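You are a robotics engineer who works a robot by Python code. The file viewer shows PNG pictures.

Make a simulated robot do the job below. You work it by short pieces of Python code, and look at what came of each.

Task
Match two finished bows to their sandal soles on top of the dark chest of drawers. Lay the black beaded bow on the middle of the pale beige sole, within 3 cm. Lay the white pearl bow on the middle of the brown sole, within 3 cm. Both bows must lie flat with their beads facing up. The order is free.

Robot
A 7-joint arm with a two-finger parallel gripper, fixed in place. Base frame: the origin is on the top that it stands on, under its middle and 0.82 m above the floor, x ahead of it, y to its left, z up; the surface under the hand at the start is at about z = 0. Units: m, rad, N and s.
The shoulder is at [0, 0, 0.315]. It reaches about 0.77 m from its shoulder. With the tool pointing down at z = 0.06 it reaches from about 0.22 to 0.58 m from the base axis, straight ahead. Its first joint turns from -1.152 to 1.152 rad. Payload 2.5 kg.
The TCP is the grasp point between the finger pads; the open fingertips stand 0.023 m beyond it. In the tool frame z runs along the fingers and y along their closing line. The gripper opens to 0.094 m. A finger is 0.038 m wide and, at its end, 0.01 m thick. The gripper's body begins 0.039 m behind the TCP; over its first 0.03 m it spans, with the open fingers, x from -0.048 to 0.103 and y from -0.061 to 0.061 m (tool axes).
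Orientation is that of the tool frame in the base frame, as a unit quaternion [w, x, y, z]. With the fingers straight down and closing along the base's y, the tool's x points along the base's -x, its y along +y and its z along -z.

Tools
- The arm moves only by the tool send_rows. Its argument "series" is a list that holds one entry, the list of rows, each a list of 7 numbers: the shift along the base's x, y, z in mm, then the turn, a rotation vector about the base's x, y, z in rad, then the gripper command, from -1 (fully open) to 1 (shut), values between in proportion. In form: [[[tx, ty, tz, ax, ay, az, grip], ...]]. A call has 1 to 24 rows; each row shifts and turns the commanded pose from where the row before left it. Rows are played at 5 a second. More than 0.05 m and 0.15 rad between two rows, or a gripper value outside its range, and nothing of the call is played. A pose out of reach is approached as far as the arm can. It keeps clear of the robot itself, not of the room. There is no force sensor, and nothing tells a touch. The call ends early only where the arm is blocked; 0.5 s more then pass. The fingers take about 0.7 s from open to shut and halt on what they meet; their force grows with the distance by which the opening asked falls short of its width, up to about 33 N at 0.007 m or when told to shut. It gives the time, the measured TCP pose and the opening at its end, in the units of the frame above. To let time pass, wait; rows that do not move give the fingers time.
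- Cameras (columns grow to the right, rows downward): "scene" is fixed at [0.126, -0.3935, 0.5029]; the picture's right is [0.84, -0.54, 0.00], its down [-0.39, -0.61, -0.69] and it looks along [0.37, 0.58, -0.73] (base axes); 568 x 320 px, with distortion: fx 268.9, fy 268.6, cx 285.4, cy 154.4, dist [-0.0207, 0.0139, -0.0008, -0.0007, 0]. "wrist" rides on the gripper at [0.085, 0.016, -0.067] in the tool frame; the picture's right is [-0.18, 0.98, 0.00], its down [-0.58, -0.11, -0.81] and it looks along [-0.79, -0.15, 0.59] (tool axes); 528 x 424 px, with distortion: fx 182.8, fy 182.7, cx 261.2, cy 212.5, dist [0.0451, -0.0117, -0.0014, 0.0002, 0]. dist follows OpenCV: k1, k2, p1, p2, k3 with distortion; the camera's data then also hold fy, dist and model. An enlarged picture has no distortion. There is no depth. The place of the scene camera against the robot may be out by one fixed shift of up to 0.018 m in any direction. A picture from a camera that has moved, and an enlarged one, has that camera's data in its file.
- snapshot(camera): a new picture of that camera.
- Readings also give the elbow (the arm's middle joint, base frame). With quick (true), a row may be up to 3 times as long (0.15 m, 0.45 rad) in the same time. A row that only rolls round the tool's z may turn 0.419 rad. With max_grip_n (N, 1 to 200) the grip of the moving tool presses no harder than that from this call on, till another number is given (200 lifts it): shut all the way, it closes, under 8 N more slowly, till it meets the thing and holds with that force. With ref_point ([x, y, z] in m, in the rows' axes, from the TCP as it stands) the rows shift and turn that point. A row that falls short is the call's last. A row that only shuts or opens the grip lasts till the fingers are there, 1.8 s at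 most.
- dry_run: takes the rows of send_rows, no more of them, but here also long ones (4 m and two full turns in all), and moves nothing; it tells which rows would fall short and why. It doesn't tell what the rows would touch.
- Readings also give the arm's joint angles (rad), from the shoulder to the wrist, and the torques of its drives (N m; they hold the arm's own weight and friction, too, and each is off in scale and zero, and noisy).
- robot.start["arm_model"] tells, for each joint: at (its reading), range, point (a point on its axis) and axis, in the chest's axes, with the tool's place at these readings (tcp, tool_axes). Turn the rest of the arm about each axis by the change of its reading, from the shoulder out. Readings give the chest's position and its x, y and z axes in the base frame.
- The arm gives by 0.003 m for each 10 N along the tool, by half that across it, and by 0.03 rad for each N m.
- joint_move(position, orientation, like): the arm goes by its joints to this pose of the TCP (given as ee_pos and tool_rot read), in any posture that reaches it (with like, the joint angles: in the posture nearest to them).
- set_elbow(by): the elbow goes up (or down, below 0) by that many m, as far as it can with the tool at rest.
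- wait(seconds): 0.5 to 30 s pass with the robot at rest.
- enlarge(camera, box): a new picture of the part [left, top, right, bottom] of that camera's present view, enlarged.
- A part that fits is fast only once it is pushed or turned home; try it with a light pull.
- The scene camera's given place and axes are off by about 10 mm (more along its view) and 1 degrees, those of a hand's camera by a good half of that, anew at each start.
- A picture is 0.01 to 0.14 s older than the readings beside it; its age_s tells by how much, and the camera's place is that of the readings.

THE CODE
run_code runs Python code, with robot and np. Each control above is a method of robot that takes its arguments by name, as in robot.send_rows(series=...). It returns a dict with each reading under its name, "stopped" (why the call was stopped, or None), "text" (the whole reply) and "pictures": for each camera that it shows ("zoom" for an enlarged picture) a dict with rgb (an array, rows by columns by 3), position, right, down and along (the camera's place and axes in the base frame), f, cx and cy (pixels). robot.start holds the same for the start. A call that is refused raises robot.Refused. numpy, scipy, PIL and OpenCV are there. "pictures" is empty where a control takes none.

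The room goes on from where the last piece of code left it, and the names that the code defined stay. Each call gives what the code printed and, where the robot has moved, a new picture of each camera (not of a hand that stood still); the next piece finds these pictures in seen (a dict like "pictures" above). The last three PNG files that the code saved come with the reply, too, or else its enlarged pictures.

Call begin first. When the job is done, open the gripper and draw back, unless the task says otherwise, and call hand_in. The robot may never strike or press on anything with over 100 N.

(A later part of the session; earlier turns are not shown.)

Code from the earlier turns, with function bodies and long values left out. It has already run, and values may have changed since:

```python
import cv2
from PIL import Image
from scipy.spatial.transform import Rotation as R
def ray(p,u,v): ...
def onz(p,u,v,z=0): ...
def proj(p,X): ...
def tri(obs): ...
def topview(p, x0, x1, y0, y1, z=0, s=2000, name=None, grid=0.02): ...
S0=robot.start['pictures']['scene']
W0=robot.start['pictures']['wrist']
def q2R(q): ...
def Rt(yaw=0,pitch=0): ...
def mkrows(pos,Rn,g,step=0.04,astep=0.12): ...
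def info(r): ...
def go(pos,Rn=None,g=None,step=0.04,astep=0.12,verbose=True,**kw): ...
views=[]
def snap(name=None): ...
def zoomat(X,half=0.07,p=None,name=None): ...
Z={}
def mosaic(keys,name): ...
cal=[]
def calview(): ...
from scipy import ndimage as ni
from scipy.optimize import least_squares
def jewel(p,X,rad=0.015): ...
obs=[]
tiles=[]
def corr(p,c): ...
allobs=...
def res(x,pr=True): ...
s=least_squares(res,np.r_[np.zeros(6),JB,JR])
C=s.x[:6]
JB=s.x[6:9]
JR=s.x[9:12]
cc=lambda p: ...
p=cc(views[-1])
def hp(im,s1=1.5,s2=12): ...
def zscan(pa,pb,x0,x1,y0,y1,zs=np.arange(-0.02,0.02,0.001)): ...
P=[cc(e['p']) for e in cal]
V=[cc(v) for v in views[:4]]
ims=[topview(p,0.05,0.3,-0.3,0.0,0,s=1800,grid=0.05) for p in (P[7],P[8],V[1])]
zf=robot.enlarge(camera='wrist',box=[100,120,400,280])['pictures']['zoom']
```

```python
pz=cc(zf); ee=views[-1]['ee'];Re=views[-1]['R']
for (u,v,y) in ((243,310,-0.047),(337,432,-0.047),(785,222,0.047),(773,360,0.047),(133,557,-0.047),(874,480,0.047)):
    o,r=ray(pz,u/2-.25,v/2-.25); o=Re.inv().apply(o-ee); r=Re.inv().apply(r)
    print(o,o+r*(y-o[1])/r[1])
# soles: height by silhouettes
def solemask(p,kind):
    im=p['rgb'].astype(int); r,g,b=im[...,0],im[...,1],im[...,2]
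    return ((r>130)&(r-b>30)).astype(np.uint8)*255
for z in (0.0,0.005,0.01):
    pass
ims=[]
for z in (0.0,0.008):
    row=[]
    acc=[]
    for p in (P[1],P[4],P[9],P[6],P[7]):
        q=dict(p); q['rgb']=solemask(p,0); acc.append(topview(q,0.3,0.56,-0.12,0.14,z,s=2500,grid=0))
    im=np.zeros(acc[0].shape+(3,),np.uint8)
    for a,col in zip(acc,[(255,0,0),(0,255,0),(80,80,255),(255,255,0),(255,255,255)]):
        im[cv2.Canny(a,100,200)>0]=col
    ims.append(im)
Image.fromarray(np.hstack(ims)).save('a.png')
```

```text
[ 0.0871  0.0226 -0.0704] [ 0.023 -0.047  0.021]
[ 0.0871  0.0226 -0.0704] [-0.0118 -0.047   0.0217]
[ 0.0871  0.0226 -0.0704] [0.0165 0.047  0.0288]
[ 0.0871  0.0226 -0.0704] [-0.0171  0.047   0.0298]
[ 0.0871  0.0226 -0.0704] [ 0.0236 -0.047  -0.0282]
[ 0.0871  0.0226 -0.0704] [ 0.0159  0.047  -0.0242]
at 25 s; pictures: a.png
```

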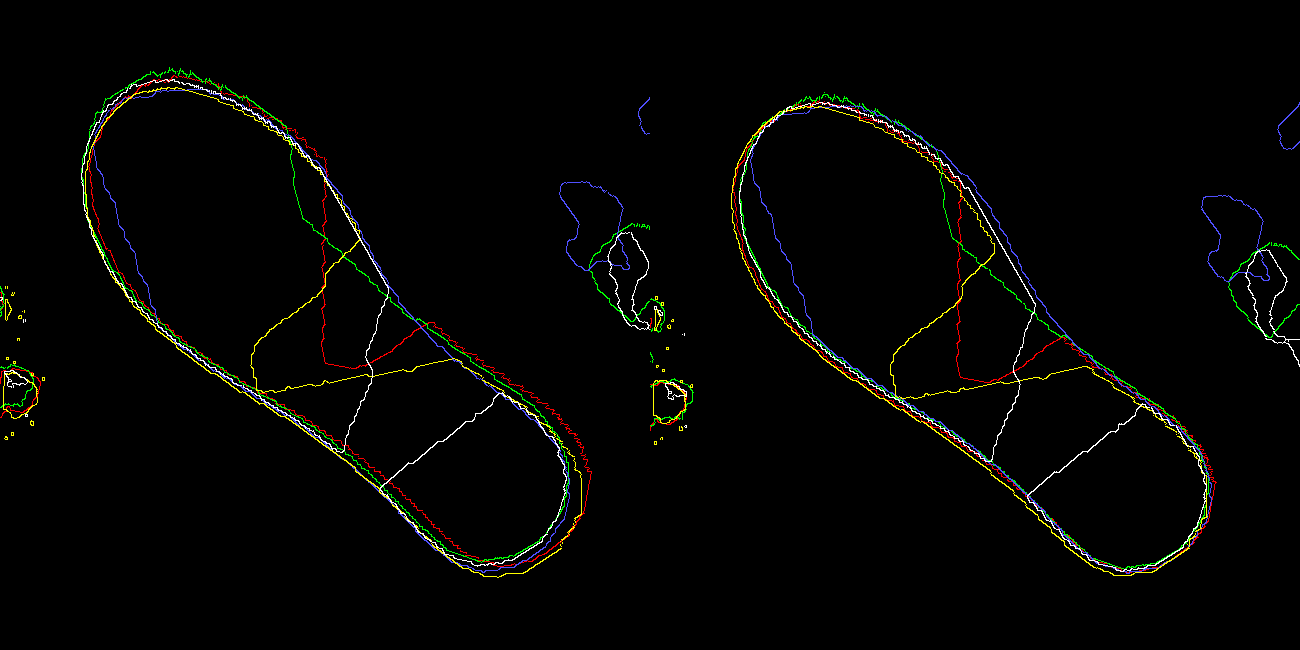

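```python
fo=[(243,310,-1,1),(337,432,-1,-1),(785,222,1,1),(773,360,1,-1)]
def res2(x):
    out=list(res(x[:12]))
    pz=corr(zf,x[:6])
    for k,(u,v,sy,sx) in enumerate(fo):
        o,r=ray(pz,u/2-.25,v/2-.25); X=ee+Re.apply([sx*x[12],sy*0.047,0.023]); d=X-o
        out+=list((d-r*(d@r))/(0.0007 if k<3 else 0.002))
    out.append((x[12]-0.018)/0.001)
    return np.array(out)
s2=least_squares(res2,np.r_[s.x,0.018]); print(s2.x, np.sqrt(np.diag(np.linalg.inv(s2.jac.T@s2.jac))))
print(np.round(np.linalg.norm(res(s2.x[:12],False).reshape(-1,3),axis=1),1)); print(res2(s2.x)[-13:])
C=s2.x[:6];JB=s2.x[6:9];JR=s2.x[9:12]
P=[cc(e['p']) for e in cal]; V=[cc(v) for v in views[:4]]
for a,b in ((V[2],V[3]),(V[2],P[0]),(P[3],P[0]),(P[4],V[3]),(P[3],V[2])):
    print(zscan(a,b,0.27,0.33,0.10,0.15))
def solefit(p,box,z,seed):
    q=dict(p); q['rgb']=solemask(p,0); sc=2000
    m=topview(q,*box,z,s=sc,grid=0)>128; l,n=ni.label(m); m=l==l[int((box[1]-seed[0])*sc),int((box[3]-seed[1])*sc)]
    rr,cl=np.nonzero(m); XY=np.stack([box[1]-(rr+.5)/sc,box[3]-(cl+.5)/sc],1)
    c=XY.mean(0); w,vv=np.linalg.eigh(np.cov(XY.T)); a=vv[:,1]*np.sign(vv[0,1]); b=np.array([-a[1],a[0]])
    ta=(XY-c)@a; tb=(XY-c)@b; mid=c+a*(ta.max()+ta.min())/2+b*(tb.max()+tb.min())/2
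    print('centroid',c,'bbox mid',mid,'len',np.ptp(ta),'wid',np.ptp(tb),'ang',np.degrees(np.arctan2(a[1],a[0])))
    return c,mid,a
for z in (0.004,0.008):
    print(z)
    solefit(P[4],(0.3,0.56,-0.12,0.14),z,(0.42,0.02)); solefit(cc(W0),(0.3,0.56,-0.12,0.14),z,(0.38,-0.04)); solefit(P[1],(0.3,0.56,-0.12,0.14),z,(0.47,0.06))
    solefit(V[1],(0.14,0.29,-0.285,0.0),z,(0.2,-0.1)); solefit(P[8],(0.14,0.29,-0.285,0.0),z,(0.2,-0.1))
solefit(S0,(0.3,0.56,-0.12,0.14),0.01,(0.42,0.02));solefit(S0,(0.12,0.30,-0.28,0.0),0.01,(0.2,-0.1))
a=topview(cc(Z['b2']),0.22,0.34,0,0.12,JB[2],s=5000,grid=0.01)
b=topview(cc(Z['w3']),0.24,0.36,0.15,0.29,0.008,s=5000,grid=0.01)
Image.fromarray(np.hstack([a,b])).save('a.png')
```

```text
[ 0.0165 -0.0079  0.0022  0.0107  0.0043 -0.0023  0.2839  0.0556  0.0051
  0.4191  0.1465  0.0026  0.0177] [0.0047 0.0034 0.0026 0.0007 0.0008 0.0009 0.0004 0.0004 0.001  0.0007
 0.0006 0.0015 0.0005]
[1.3 1.4 0.4 0.5 1.  1.5 0.8 0.5 0.7 1.1 1.5 0.4 0.7 0.4 1.2 1.  1.4 2.2
 0.9 0.9 0.8]
[ 0.9381  1.8337 -0.7551  1.189   1.2888  0.0717  0.1157 -0.1902 -0.0206
  1.5886  0.1118  0.7176 -0.3034]
(np.float64(-0.003), np.float64(0.63))
(np.float64(-0.005), np.float64(0.58))
(np.float64(-0.006), np.float64(0.6))
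(np.float64(-0.004), np.float64(0.73))
(np.float64(0.003), np.float64(0.33))
0.004
centroid [0.4301 0.0166] bbox mid [0.4282 0.0113] len 0.24114686556160475 wid 0.08998679138670562 ang 46.622519465907374
centroid [0.4258 0.0133] bbox mid [0.4257 0.0076] len 0.24496693426917843 wid 0.09140112992069346 ang 48.490689297932015
centroid [0.4289 0.0146] bbox mid [0.4261 0.008 ] len 0.24532434553927662 wid 0.0904519323975577 ang 47.782854260642736
centroid [ 0.2165 -0.15  ] bbox mid [ 0.2187 -0.1564] len 0.25214299626433134 wid 0.0913879584678113 ang -70.12546879867148
centroid [ 0.2144 -0.1347] bbox mid [ 0.2183 -0.1481] len 0.23969693469092623 wid 0.09034973668858545 ang -70.96051430192539
0.008
centroid [0.4269 0.0167] bbox mid [0.425  0.0117] len 0.2365624507176491 wid 0.08798678577308268 ang 46.62453839610095
centroid [0.4231 0.0165] bbox mid [0.4231 0.011 ] len 0.2410625492656036 wid 0.08994918826387446 ang 48.497464185463436
centroid [0.4258 0.0176] bbox mid [0.4231 0.011 ] len 0.24038051590958265 wid 0.08842946663567408 ang 47.78954701686664
centroid [ 0.2169 -0.1468] bbox mid [ 0.2191 -0.153 ] len 0.24857986196379694 wid 0.09014731026732993 ang -70.12573209147844
centroid [ 0.2148 -0.1334] bbox mid [ 0.2187 -0.1465] len 0.23575856172601756 wid 0.0886035431259973 ang -70.98205755692827
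centroid [0.4299 0.0309] bbox mid [0.4249 0.0256] len 0.24748322042253268 wid 0.09228669847965293 ang 45.10165036069506
centroid [ 0.2084 -0.1414] bbox mid [ 0.2111 -0.1482] len 0.24939963138685947 wid 0.09292202878204252 ang -68.26626209856117
at 25 s; pictures: a.png
```

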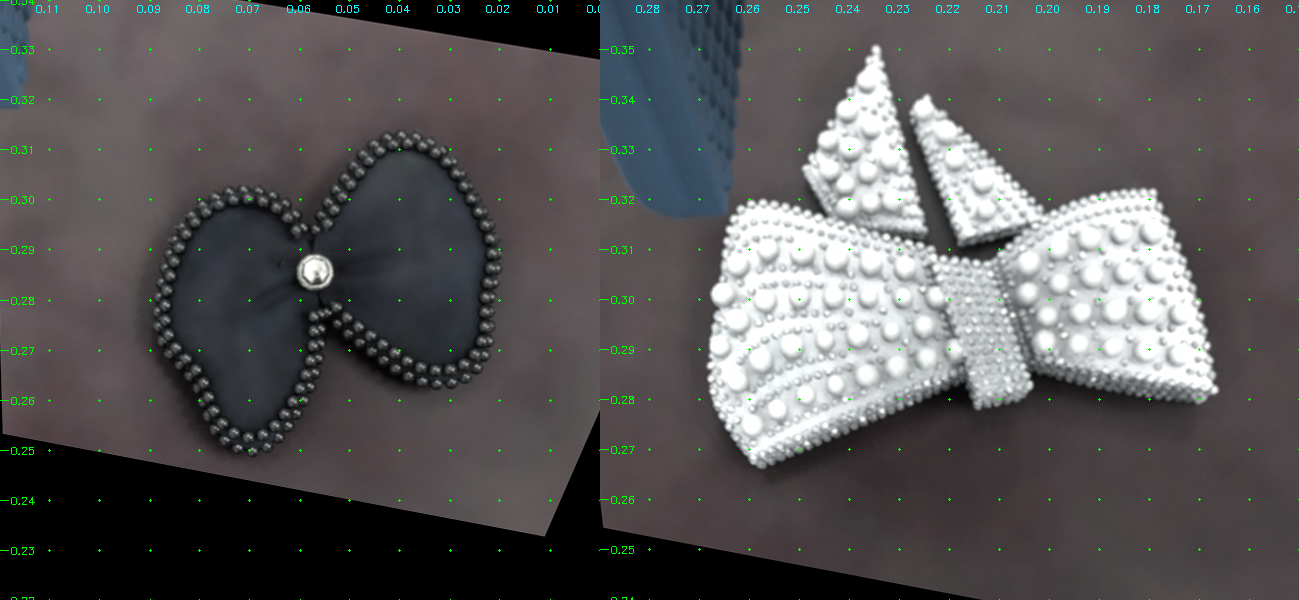

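```python
BS=np.array([0.2175,-0.150]); BR=np.array([0.425,0.013])
r=go([0.282,0.054,0.12],Rt(-72,0))
print(robot.dry_run(series=[[[-64.5,-204,0,0,0,0,-1],[0,0,-85,0,0,0,-1]]])['text'])
r=go([0.282,0.054,0.055],Rt(-72,0),step=0.025)
robot.wait(seconds=0.5)
p=snap(); z=zoomat(JB,0.08); 
def tooloverlay(im,x0,x1,y0,y1,s,ee,Re,gap):
    for sy in (-1,1):
        pts=[ee+Re.apply([a,sy*(gap/2+b),0.023]) for a,b in ((-.018,0),(.018,0),(.018,.01),(-.018,.01))]
        pp=np.array([[(y1-q[1])*s,(x1-q[0])*s] for q in pts]).astype(np.int32)
        cv2.polylines(im,[pp],True,(255,0,0),1)
    return im
box=(0.21,0.35,-0.015,0.125)
im=topview(cc(z),*box,JB[2],s=5000,grid=0.01); tooloverlay(im,*box,5000,p['ee'],p['R'],0.094);tooloverlay(im,*box,5000,p['ee'],p['R'],0.052)
Image.fromarray(im).save('a.png'); Image.fromarray(z['rgb']).save('b.png')
```

```text
t 28.2 pos [0.2813, 0.0535, 0.1202] rot [-72.2   0.1   0.1] gap 0.0941 stopped None 
  q [-0.428, 0.501, -0.262, 2.328, 0.374, 0.346, 1.101] 
  tau [-0.78, -7.82, -0.5, -1.67, -0.02, 0.03, 0.07]
every row is in reach
t 29.3 pos [0.2845, 0.0537, 0.055] rot [-72.    0.1   0.1] gap 0.0941 stopped None 
  q [-0.279, 0.735, -0.101, 2.269, 0.457, 0.154, 1.009] 
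  tau [0.4, -8.45, -0.17, -0.8, -0.05, -0.13, -0.04]
at 30 s; pictures: scene, wrist, a.png, b.png
```

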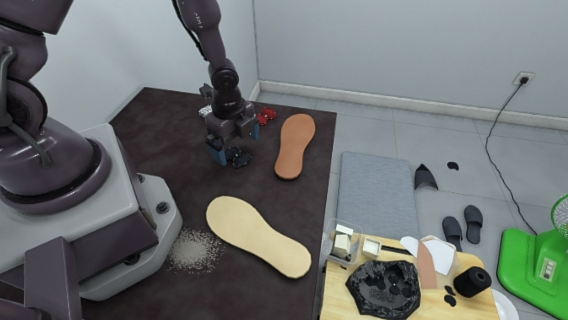

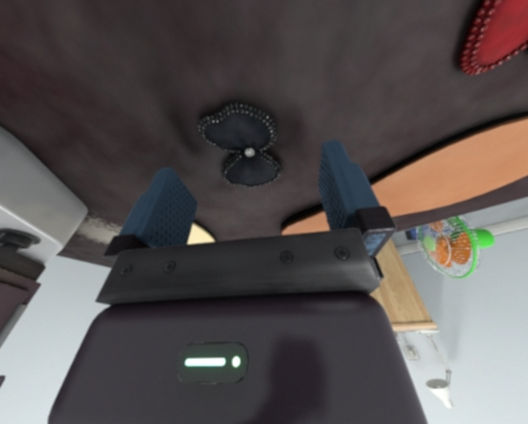

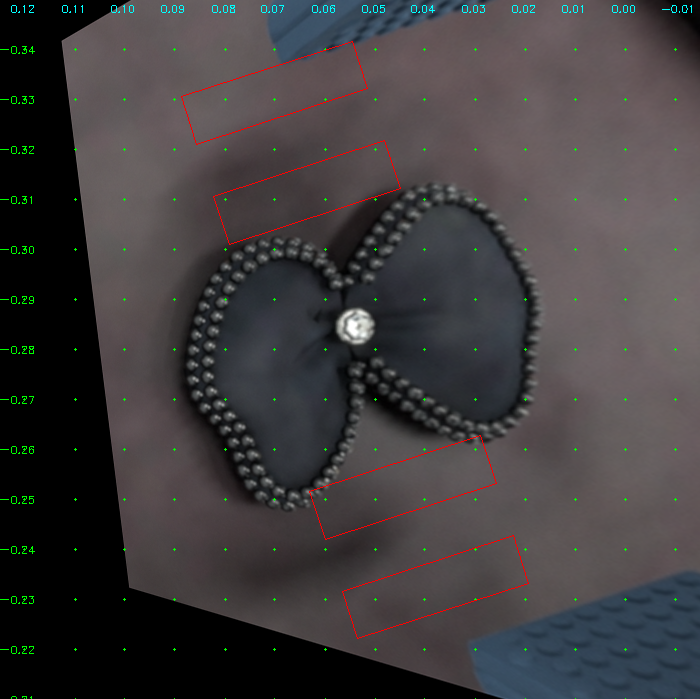

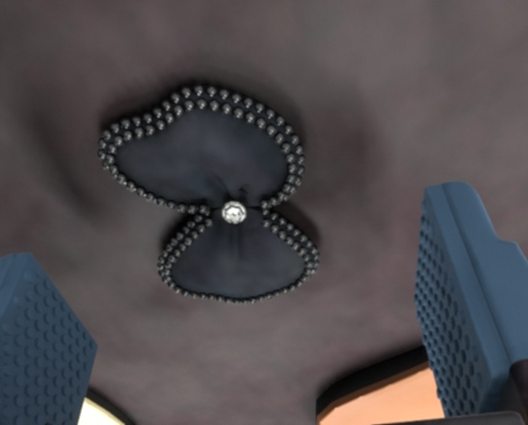

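```python
r=go([0.280,0.053,0.032],step=0.012)
for zz in (0.029,0.027,0.025,0.024):
    r=go([0.280,0.053,zz])
p=snap(); z=zoomat(JB,0.08)
robot.enlarge(camera='scene',box=[190,120,290,180])
```

```text
t 30.6 pos [0.2819, 0.052, 0.032] rot [-72.    0.1  -0.1] gap 0.0941 stopped None 
  q [-0.227, 0.819, -0.049, 2.253, 0.464, 0.08, 0.988] 
  tau [0.36, -8.11, 0.11, -0.97, 0.03, -0.15, -0.04]
t 31.1 pos [0.281, 0.0515, 0.0294] rot [-72.    0.1   0.1] gap 0.0941 stopped None 
  q [-0.222, 0.827, -0.042, 2.25, 0.464, 0.072, 0.986] 
  tau [0.33, -8.06, 0.1, -0.96, 0.01, -0.15, -0.04]
t 31.5 pos [0.2822, 0.0518, 0.0274] rot [-72.    0.1   0.1] gap 0.0941 stopped None 
  q [-0.218, 0.836, -0.038, 2.246, 0.464, 0.066, 0.984] 
  tau [0.13, -8.24, 0.02, -0.83, 0.01, -0.12, -0.01]
t 32.1 pos [0.2826, 0.0517, 0.0257] rot [-72.    0.1   0.1] gap 0.0941 stopped None 
  q [-0.218, 0.841, -0.037, 2.244, 0.466, 0.061, 0.984] 
  tau [0.15, -8.14, -0.15, -0.88, -0.01, 0.01, -0.03]
t 32.6 pos [0.2822, 0.0518, 0.0235] rot [-72.    0.1   0.1] gap 0.0941 stopped None 
  q [-0.216, 0.846, -0.035, 2.243, 0.466, 0.059, 0.984] 
  tau [0.17, -8.14, 0.1, -0.89, 0.01, -0.14, -0.03]
at 33 s; pictures: scene, wrist, 090_zoom.png, 091_zoom.png
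```

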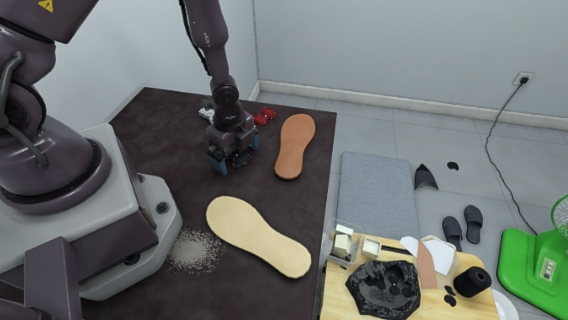

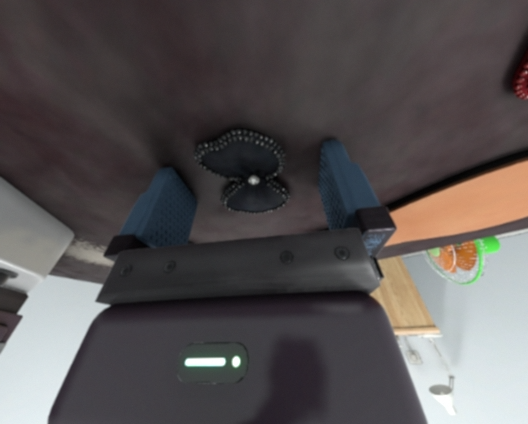

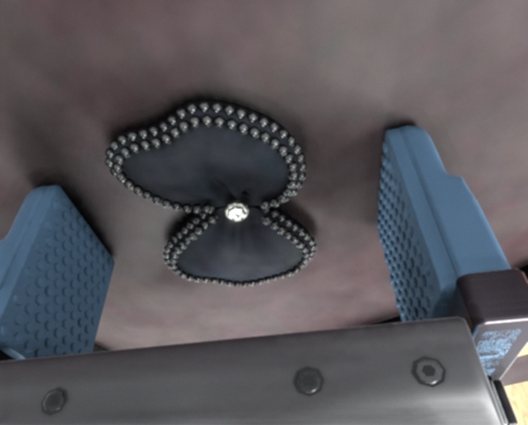

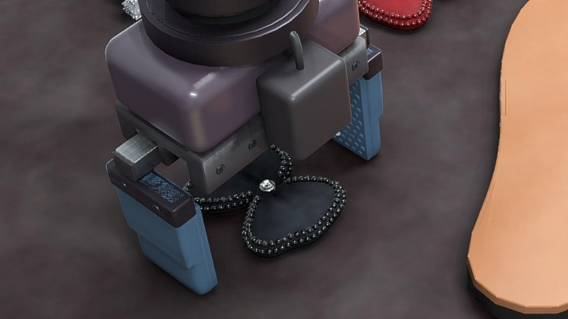

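```python
t0=np.array(r['joint torques'])
for zz in (0.023,0.022,0.021,0.020,0.019):
    r=go([0.280,0.053,zz])
    t=np.array(r['joint torques'])
    if t[1]-t0[1]>0.4: print('touch at',zz); break
robot.enlarge(camera='scene',box=[190,120,290,180])
```

```text
t 33.1 pos [0.2798, 0.0529, 0.0242] rot [-72.    0.1   0.1] gap 0.0941 stopped None 
  q [-0.216, 0.846, -0.033, 2.244, 0.466, 0.056, 0.984] 
  tau [-0.4, -8.6, 0.04, -0.43, 0.05, -0.13, 0.04]
t 33.5 pos [0.281, 0.0511, 0.0217] rot [-72.    0.1  -0.1] gap 0.0941 stopped None 
  q [-0.215, 0.85, -0.031, 2.243, 0.466, 0.054, 0.984] 
  tau [-0.5, -8.02, -0.44, -0.81, 0.09, -0.03, 0.04]
t 34.0 pos [0.282, 0.0522, 0.0239] rot [-71.9   0.    0. ] gap 0.0937 stopped None 
  q [-0.218, 0.852, -0.033, 2.239, 0.466, 0.056, 0.984] 
  tau [0.4, -6.73, -0.67, -0.94, 0.04, -0.49, 0.0]
touch at 0.021
at 34 s; pictures: scene, wrist, 096_zoom.png
```

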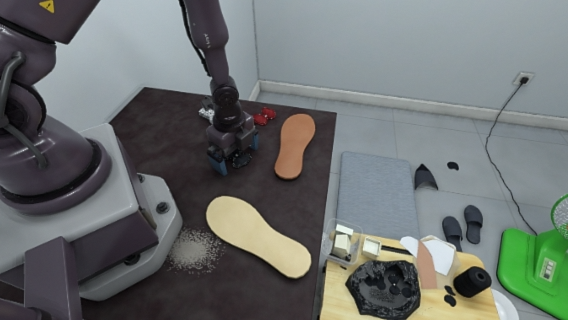

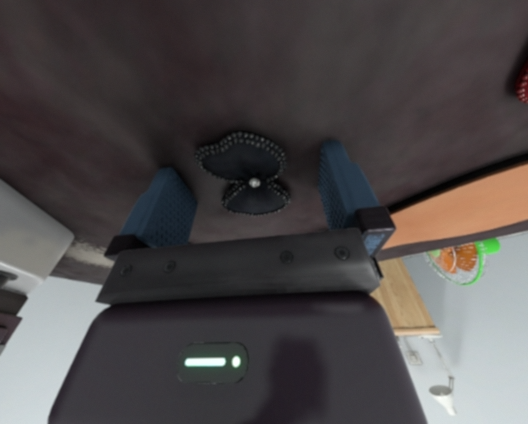

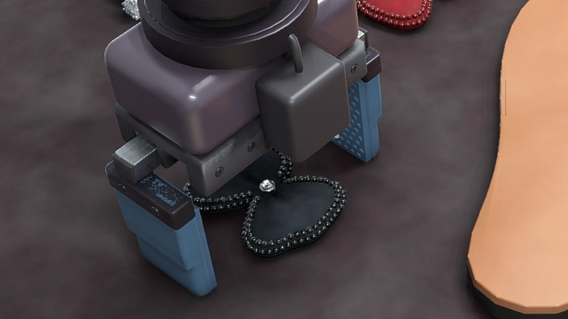

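```python
r=go([0.280,0.053,0.0235])
r=go([0.280,0.053,0.0235],g=-0.35,max_grip_n=10)
r=go([0.280,0.053,0.0235],g=1.0,max_grip_n=10)
r=robot.wait(seconds=0.6); info(r)
p=snap(); z=zoomat(JB,0.08)
robot.enlarge(camera='scene',box=[190,120,290,180])
```

```text
t 34.4 pos [0.2805, 0.0506, 0.0236] rot [-72.   0.   0.] gap 0.0938 stopped None 
  q [-0.215, 0.848, -0.033, 2.244, 0.466, 0.056, 0.983] 
  tau [-0.63, -8.94, -0.17, -0.74, 0.06, 0.01, 0.04]
t 36.6 pos [0.2806, 0.0507, 0.0236] rot [-72.   0.   0.] gap 0.0641 stopped None 
  q [-0.215, 0.848, -0.033, 2.243, 0.466, 0.056, 0.983] 
  tau [-0.1, -8.41, -0.05, -0.64, 0.0, -0.05, 0.02]
t 38.3 pos [0.2806, 0.0507, 0.0236] rot [-72.   0.   0.] gap 0.0469 stopped None 
  q [-0.215, 0.848, -0.033, 2.243, 0.466, 0.056, 0.983] 
  tau [-0.06, -8.3, -0.09, -0.7, 0.0, -0.08, 0.01]
t 38.9 pos [0.2806, 0.0507, 0.0235] rot [-72.   0.   0.] gap 0.0436 stopped None 
  q [-0.215, 0.848, -0.033, 2.243, 0.466, 0.056, 0.983] 
  tau [-0.06, -8.35, -0.05, -0.7, 0.0, -0.09, 0.01]
at 39 s; pictures: scene, wrist, 103_zoom.png, 104_zoom.png
```

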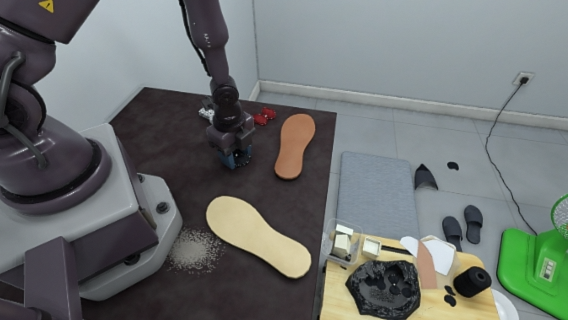

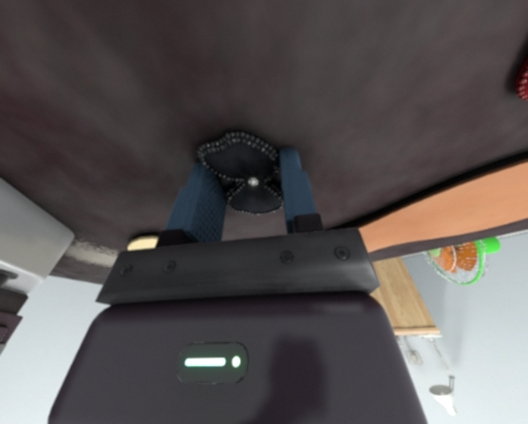

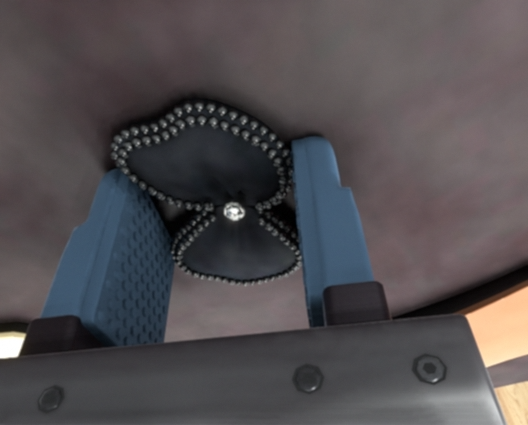

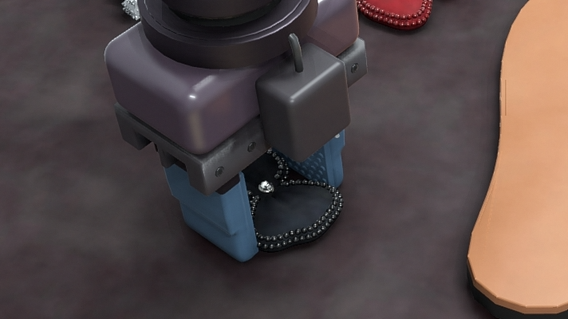

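```python
r=robot.wait(seconds=0.5); print(r['finger_gap'])
r=go([0.280,0.053,0.035],step=0.006)
r=go([0.280,0.053,0.065],step=0.015)
r=robot.wait(seconds=0.5); print(r['finger_gap'])
p=snap(); z=zoomat(JB+[0,0,0.04],0.08)
robot.enlarge(camera='scene',box=[190,110,290,170])
```

```text
0.0413
t 40.3 pos [0.2815, 0.0524, 0.0353] rot [-72.   -0.1   0.1] gap 0.0385 stopped None 
  q [-0.236, 0.805, -0.052, 2.258, 0.468, 0.087, 0.988] 
  tau [0.24, -8.27, 0.01, -0.7, -0.02, -0.09, -0.01]
t 41.2 pos [0.2818, 0.0524, 0.0671] rot [-72.    0.1   0.1] gap 0.0365 stopped None 
  q [-0.293, 0.693, -0.117, 2.295, 0.461, 0.173, 1.005] 
  tau [-0.56, -7.84, -0.43, -1.05, 0.02, -0.05, 0.06]
0.0359
at 42 s; pictures: scene, wrist, 111_zoom.png, 112_zoom.png
```

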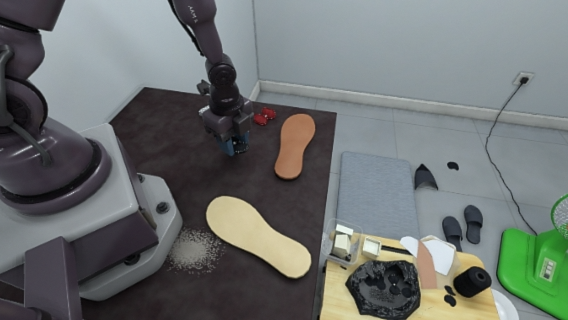

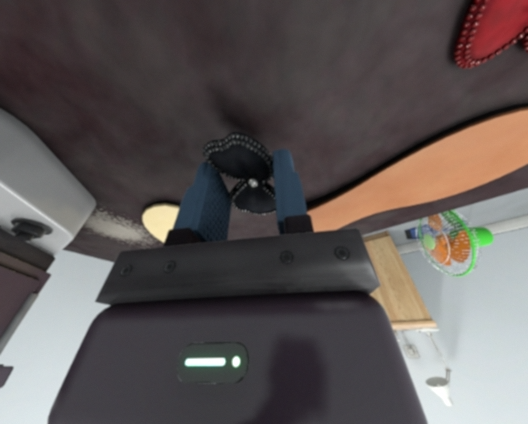

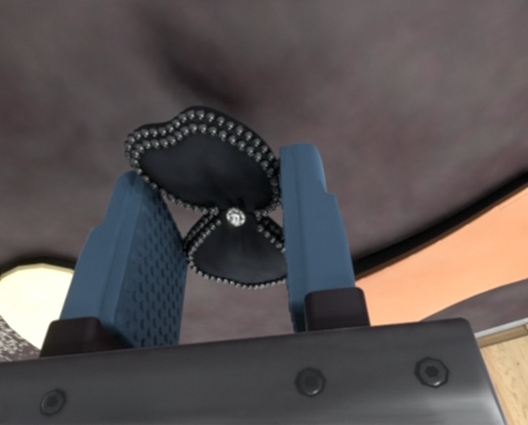

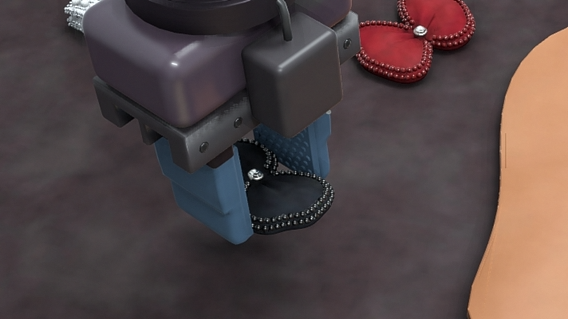

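```python
r=go([0.2175,-0.150,0.06],step=0.03)
r=robot.wait(seconds=0.5); info(r)
p=snap(); z=zoomat(p['ee']+[0,0,-0.02],0.08)
robot.enlarge(camera='scene',box=[190,170,330,290])
```

```text
t 43.9 pos [0.2179, -0.1504, 0.0608] rot [-71.9  -0.1  -0.2] gap 0.0351 stopped None 
  q [0.579, 0.693, -0.024, 2.367, 0.155, 0.084, 0.503] 
  tau [-0.56, -7.96, -0.32, -0.53, 0.1, -0.13, 0.06]
t 44.4 pos [0.2179, -0.1501, 0.0609] rot [-72.   -0.1  -0.2] gap 0.0351 stopped None 
  q [0.578, 0.691, -0.026, 2.367, 0.155, 0.084, 0.504] 
  tau [-0.21, -7.73, -0.05, -0.8, 0.01, -0.07, 0.02]
at 44 s; pictures: scene, wrist, 117_zoom.png, 118_zoom.png
```

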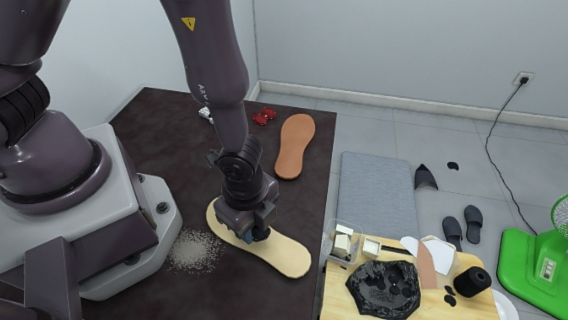

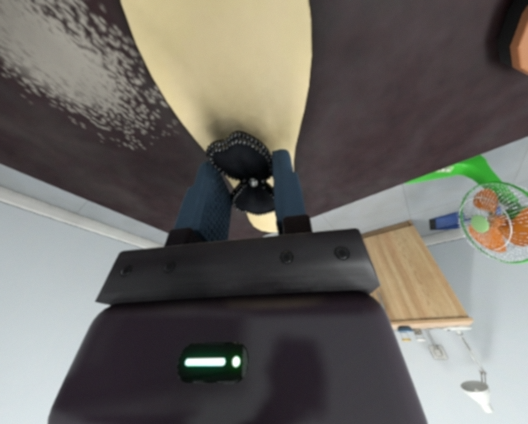

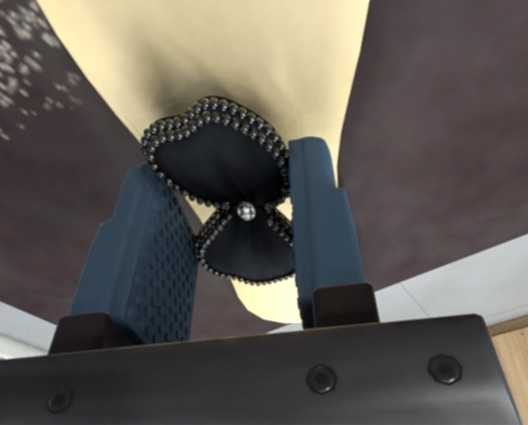

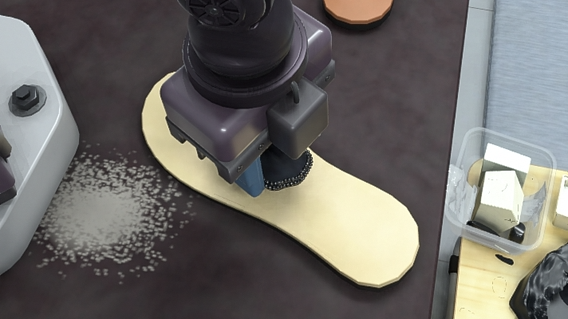

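```python
ims=[]
for z_ in (0.0,0.005,0.010):
    acc=[]
    for pp in (cc(p),P[7],P[8],V[1],P[5]):
        q=dict(pp); q['rgb']=solemask(pp,0); acc.append(topview(q,0.13,0.30,-0.29,-0.02,z_,s=3000,grid=0))
    im=np.zeros(acc[0].shape+(3,),np.uint8)
    for a,col in zip(acc,[(255,0,0),(0,255,0),(80,80,255),(255,255,0),(255,255,255)]):
        im[cv2.Canny(a,100,200)>0]=col
    cv2.circle(im,(int((-0.02+0.150)*3000),int((0.30-0.218)*3000)),4,(255,0,255),-1)
    ims.append(im)
Image.fromarray(np.vstack(ims)).save('a.png')
r=go([0.2175,-0.150,0.046],step=0.007)
```

```text
t 45.1 pos [0.2176, -0.1496, 0.0459] rot [-72.   -0.1  -0.2] gap 0.0351 stopped None 
  q [0.586, 0.749, -0.016, 2.349, 0.157, 0.045, 0.501] 
  tau [0.25, -8.18, 0.17, -0.71, 0.01, -0.13, -0.02]
at 45 s; pictures: scene, wrist, a.png
```

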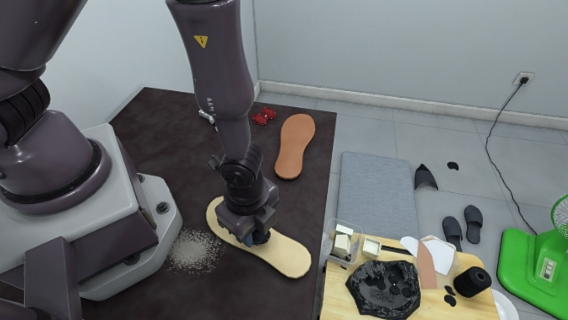

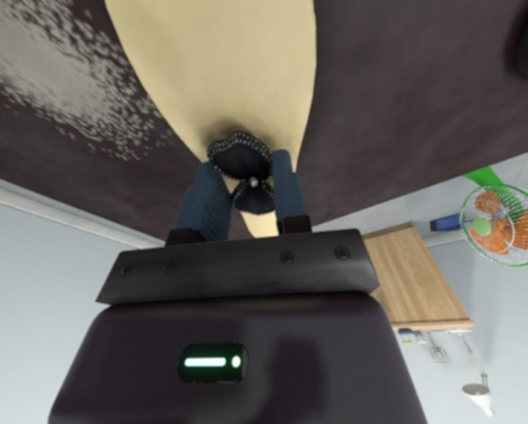

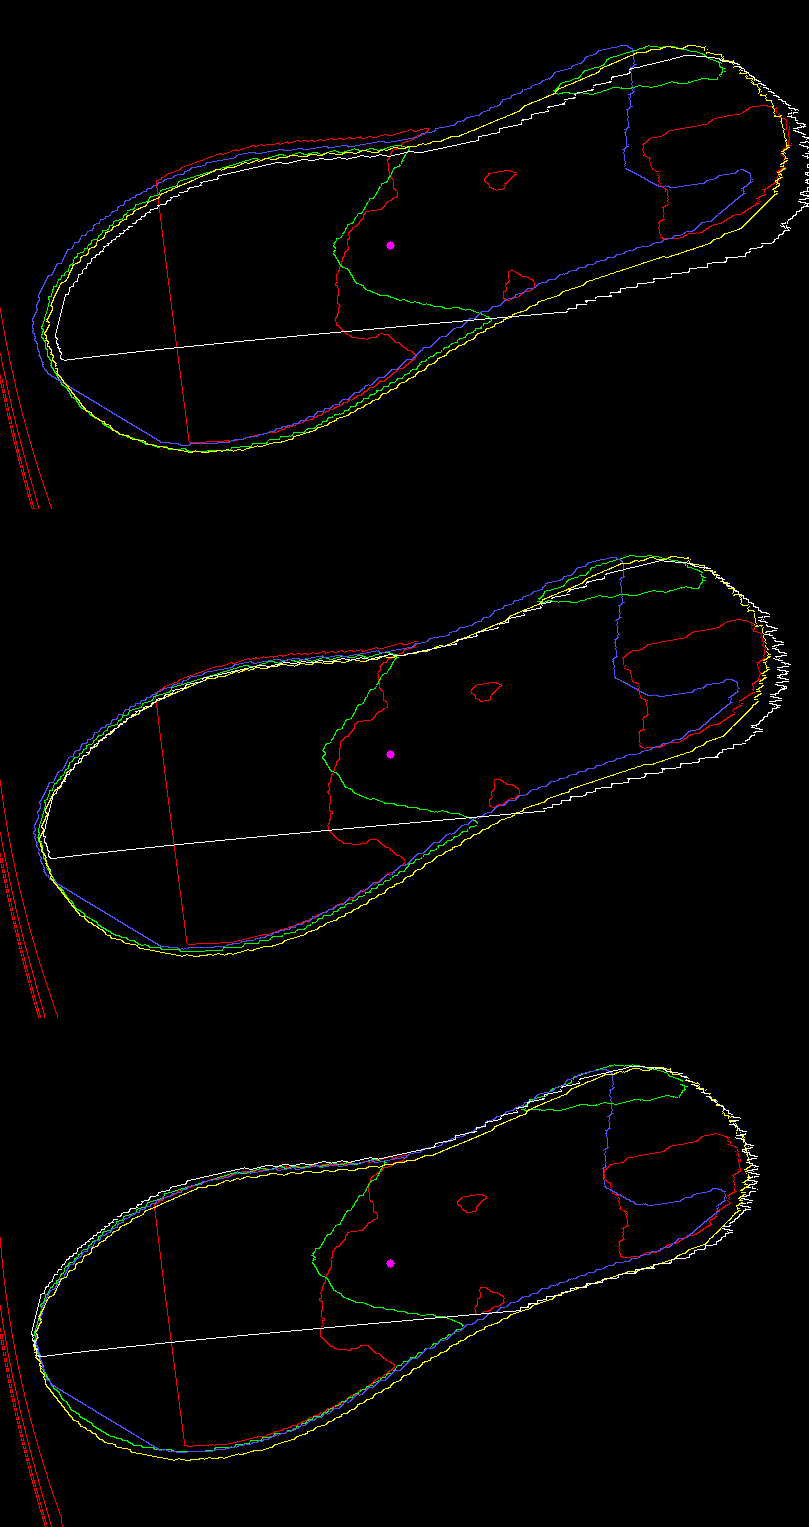

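```python
def lower(xy,z0,z1,thr=0.5,dz=0.001):
    ts=[]
    for zz in np.arange(z0,z1-1e-6,-dz):
        r=go([xy[0],xy[1],zz],verbose=False); t=np.array(r['joint torques'])
        print(round(zz,4),r['ee_pos'],r['finger_gap'],t,r['joint angles'][1])
        if len(ts)>=2 and t[1]-max(ts)>thr: print('touch'); break
        ts.append(t[1])
    return r
r=go([0.2185,-0.148,0.043])
r=lower([0.2185,-0.148],0.041,0.033)
p=snap(); z=zoomat(p['ee']+[0,0,-0.02],0.08)
robot.enlarge(camera='scene',box=[215,200,305,260])
```

```text
t 45.8 pos [0.219, -0.1494, 0.0446] rot [-72.   -0.1  -0.1] gap 0.0345 stopped None 
  q [0.581, 0.759, -0.012, 2.346, 0.161, 0.037, 0.504] 
  tau [0.05, -8.27, -0.03, -0.48, -0.02, -0.03, -0.02]
0.041 [0.2185, -0.1483, 0.043] 0.0348 [ 0.17 -7.54  0.1  -0.73  0.   -0.11  0.  ] 0.766
0.04 [0.2197, -0.1483, 0.04] 0.0348 [ 0.04 -7.57  0.12 -0.75  0.01 -0.1   0.01] 0.77
0.039 [0.2198, -0.1486, 0.0396] 0.0348 [ 0.14 -7.62  0.14 -0.7   0.01 -0.11  0.01] 0.775
0.038 [0.2195, -0.1483, 0.0389] 0.0348 [ 0.12 -7.63  0.16 -0.74  0.   -0.12  0.01] 0.78
0.037 [0.219, -0.1476, 0.0382] 0.0348 [-0.41 -7.65  0.03 -0.72  0.07 -0.11  0.05] 0.784
0.036 [0.2202, -0.1491, 0.0372] 0.0347 [-0.54 -8.3  -0.12 -0.2   0.1   0.03  0.06] 0.787
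0.035 [0.2198, -0.147, 0.0367] 0.0347 [-0.39 -8.02 -0.05 -0.45  0.05 -0.18  0.03] 0.789
0.034 [0.2196, -0.1473, 0.0364] 0.0349 [ 0.83 -7.28 -0.63 -0.52 -0.06 -0.15 -0.02] 0.791
0.033 [0.219, -0.1486, 0.0351] 0.0346 [ 0.93 -5.9  -1.08 -0.78 -0.01 -0.35 -0.02] 0.792
touch
at 50 s; pictures: scene, wrist, 133_zoom.png, 134_zoom.png
```

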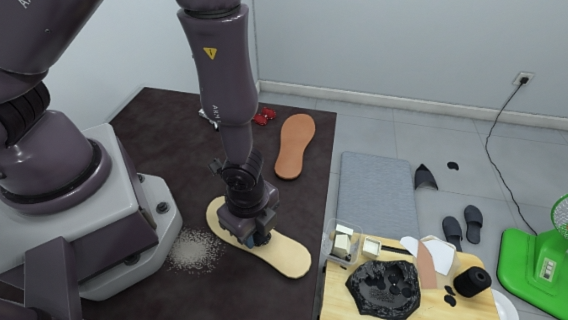

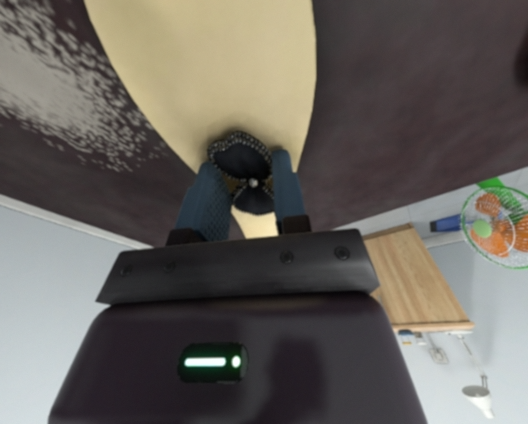

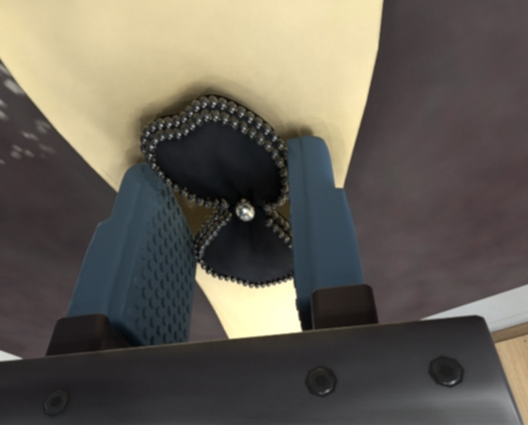

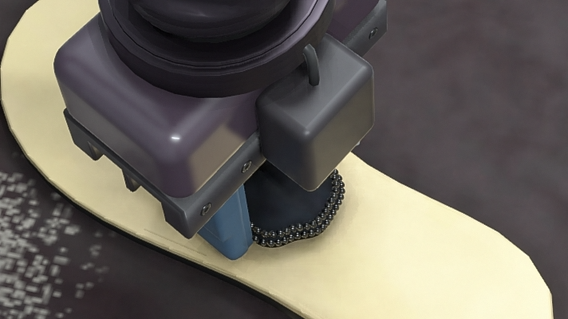

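```python
r=go([0.2185,-0.148,0.0358])
r=go([0.2185,-0.148,0.0358],g=0.05)
r=go([0.2185,-0.148,0.0358],g=-0.55)
r=robot.wait(seconds=0.5); print(r['finger_gap'])
r=go([0.2185,-0.148,0.06],step=0.01)
r=go([0.235,-0.13,0.12],g=-1,step=0.03)
p=snap(); z=zoomat([0.2185,-0.148,0.015],0.1)
robot.enlarge(camera='scene',box=[190,170,330,290])
```

```text
t 50.5 pos [0.2195, -0.1494, 0.0373] rot [-72.   -0.1  -0.2] gap 0.0344 stopped None 
  q [0.585, 0.787, -0.01, 2.334, 0.161, 0.021, 0.503] 
  tau [0.37, -8.36, 0.22, -0.22, -0.06, -0.09, -0.04]
t 51.1 pos [0.2195, -0.1493, 0.0373] rot [-71.9  -0.1  -0.2] gap 0.0444 stopped None 
  q [0.585, 0.787, -0.009, 2.334, 0.161, 0.021, 0.503] 
  tau [-0.17, -7.78, -0.02, -0.5, 0.0, -0.05, 0.01]
t 51.7 pos [0.2195, -0.1493, 0.0373] rot [-71.9  -0.1  -0.2] gap 0.0723 stopped None 
  q [0.585, 0.787, -0.009, 2.334, 0.161, 0.021, 0.503] 
  tau [-0.1, -7.9, -0.01, -0.47, 0.0, -0.05, 0.0]
0.0723
t 53.2 pos [0.2183, -0.1476, 0.0606] rot [-72.   -0.1  -0.2] gap 0.0723 stopped None 
  q [0.565, 0.691, -0.026, 2.368, 0.164, 0.084, 0.506] 
  tau [-0.42, -7.42, -0.2, -0.78, 0.03, -0.05, 0.04]
t 54.3 pos [0.2358, -0.1317, 0.1234] rot [-72.   -0.1  -0.2] gap 0.0937 stopped None 
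  q [0.393, 0.459, -0.119, 2.391, 0.168, 0.298, 0.595] 
  tau [0.28, -7.07, 0.11, -1.66, 0.01, -0.16, -0.04]
at 54 s; pictures: scene, wrist, 143_zoom.png, 144_zoom.png
```

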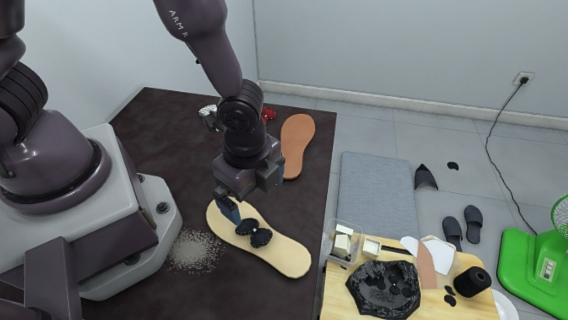

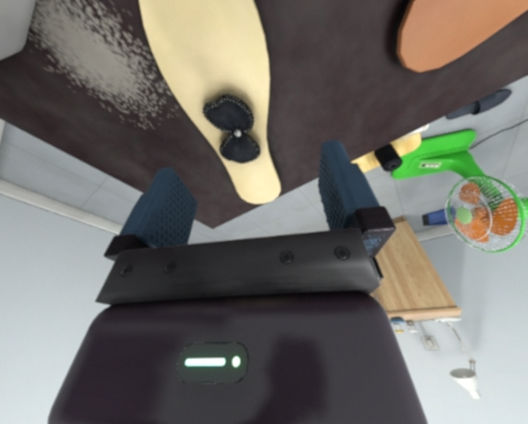

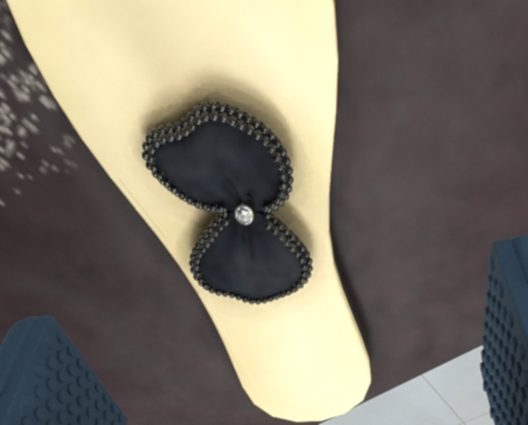

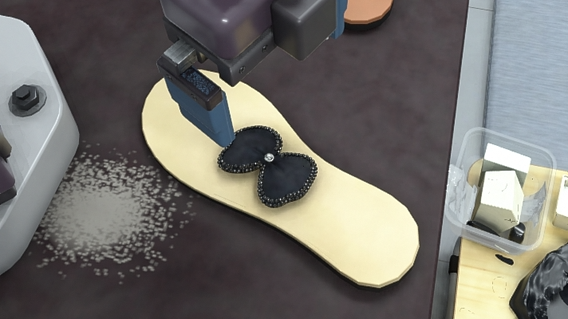

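```python
for uv in ((260,91),(249,103),(400,112),(520,127)): print(onz(S0,*uv,-0.82))
for uv in ((145,87),(337,112),(110,123)): print('table',onz(S0,*uv,0))
r=go([0.30,0.05,0.13],Rt(-20,0))
r=go([0.305,0.19,0.09],Rt(60,0))
r=go([0.305,0.23,0.07],Rt(106,0))
robot.wait(seconds=0.5)
p=snap(); Z['w4']=zoomat([0.305,0.22,0.005],0.07)
robot.enlarge(camera='scene',box=[180,85,260,140])
```

```text
[ 1.0344  1.4235 -0.82  ]
[ 0.8715  1.318  -0.82  ]
[ 1.8316  0.556  -0.82  ]
[ 2.4545 -0.0645 -0.82  ]
table [0.1549 0.5314 0.    ]
table [0.6125 0.0714 0.    ]
table [0.0234 0.3902 0.    ]
t 56.3 pos [0.3002, 0.0491, 0.1322] rot [-20.1  -0.2  -0.2] gap 0.0937 stopped None 
  q [-0.127, 0.482, 0.04, 2.264, -0.061, 0.394, 0.571] 
  tau [0.46, -7.81, 0.29, -2.01, 0.1, -0.14, -0.05]
t 59.2 pos [0.3062, 0.1894, 0.0921] rot [60.3  0.1  0.1] gap 0.0937 stopped None 
  q [-0.288, 0.73, 0.312, 2.028, -0.483, 0.461, -0.087] 
  tau [0.2, -9.52, 1.31, -2.49, 0.1, 0.02, 0.01]
t 60.9 pos [0.305, 0.2299, 0.0717] rot [105.8   0.1   0.2] gap 0.0937 stopped None 
  q [-0.248, 0.874, 0.485, 1.913, -0.761, 0.55, -0.592] 
  tau [-0.28, -9.65, 1.97, -2.18, 0.05, -0.1, 0.03]
at 61 s; pictures: scene, wrist, 151_zoom.png, 152_zoom.png
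```

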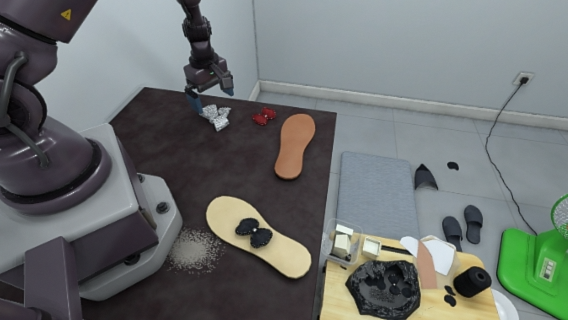

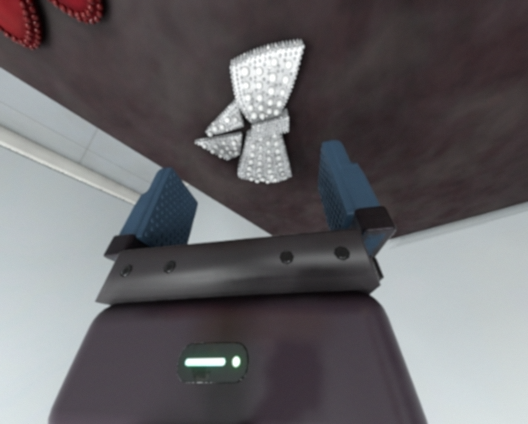

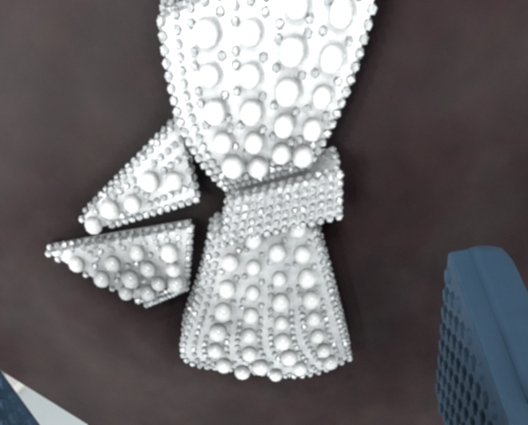

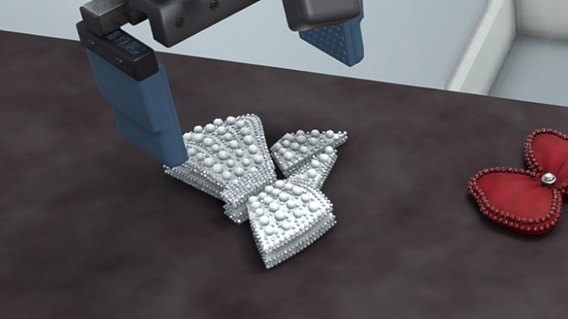

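```python
w3,w4=cc(Z['w3']),cc(Z['w4'])
print('tip1',tri([(w3,345,358),(w4,48,250)]))
print('tip2',tri([(w3,318,338),(w4,82,220)]))
print('tail1 corner',tri([(w3,309,270),(w4,191,224)]))
print('knot corner',tri([(w3,267,262),(w4,226,196)]))
print('wing top corner',tri([(w3,420,266),(w4,184,360)]))
print('wing back corner',tri([(w3,408,87),(w4,349,360)]))
z5=zoomat([0.305,0.21,0.005],0.085); Z['w5']=z5
box=(0.235,0.375,0.145,0.295)
ims=[]
for zz,pp in ((0.004,cc(z5)),(0.004,w3)):
    im=topview(pp,*box,zz,s=5000,grid=0.01)
    e=np.array([0.311,0.225,0.02]);Rg=Rt(108,0)
    tooloverlay(im,*box,5000,e,Rg,0.094);tooloverlay(im,*box,5000,e,Rg,0.074); ims.append(im)
Image.fromarray(np.hstack(ims)).save('a.png')
```

```text
tip1 (array([0.3512, 0.2354, 0.0041]), [array([-0.2, -0.6]), array([-1. ,  0.4])])
tip2 (array([0.341 , 0.226 , 0.0047]), [array([-0.3, -0.8]), array([-1.3,  0.5])])
tail1 corner (array([0.3146, 0.2252, 0.0047]), [array([-1.5, -2.7]), array([-3.8,  1.9])])
knot corner (array([0.3061, 0.2119, 0.0154]), [array([-1.9, -2.9]), array([-4.5,  2.4])])
wing top corner (array([0.3159, 0.2608, 0.0152]), [array([-1.1, -2.6]), array([-2.8,  1.4])])
wing back corner (array([0.2674, 0.258 , 0.0132]), [array([-0.1, -0.3]), array([-0.3,  0.1])])
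at 61 s; pictures: a.png
```

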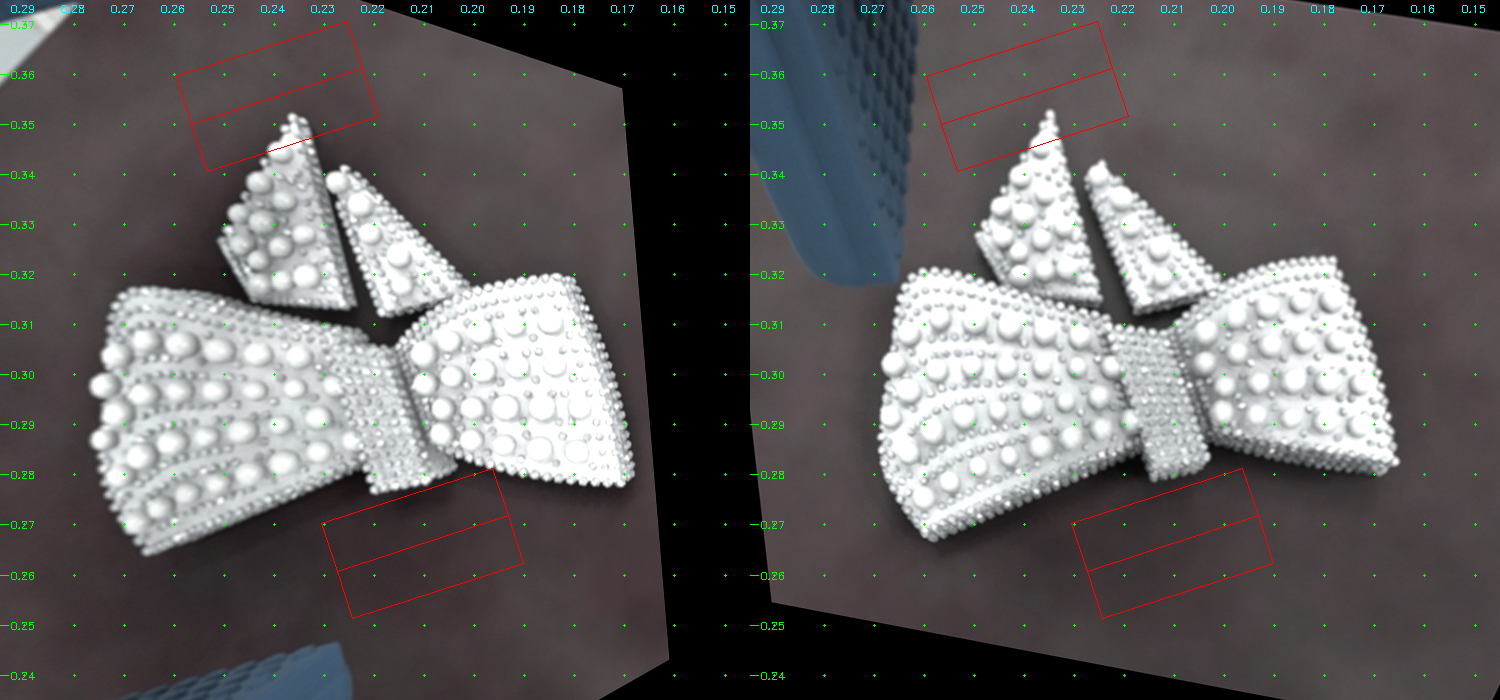

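```python
G=np.array([0.315,0.2230])
r=go([G[0],G[1],0.05],Rt(108,0),step=0.012)
robot.wait(seconds=0.5)
p=snap(); z=zoomat([0.31,0.215,0.005],0.085)
ims=[]
for zz in (0.003,0.013):
    im=topview(cc(z),*box,zz,s=5000,grid=0.01)
    tooloverlay(im,*box,5000,p['ee'],p['R'],0.094); ims.append(im)
Image.fromarray(np.hstack(ims)).save('a.png'); Image.fromarray(z['rgb']).save('b.png')
Image.fromarray(robot.enlarge(camera='scene',box=[180,85,260,140])['pictures']['zoom']['rgb']).save('c.png')
```

```text
t 62.2 pos [0.3152, 0.223, 0.0508] rot [107.8   0.1   0.2] gap 0.0937 stopped None 
  q [-0.241, 0.932, 0.456, 1.885, -0.796, 0.52, -0.628] 
  tau [0.01, -10.32, 1.72, -1.75, -0.07, -0.12, 0.05]
at 63 s; pictures: scene, wrist, a.png, b.png, c.png
```

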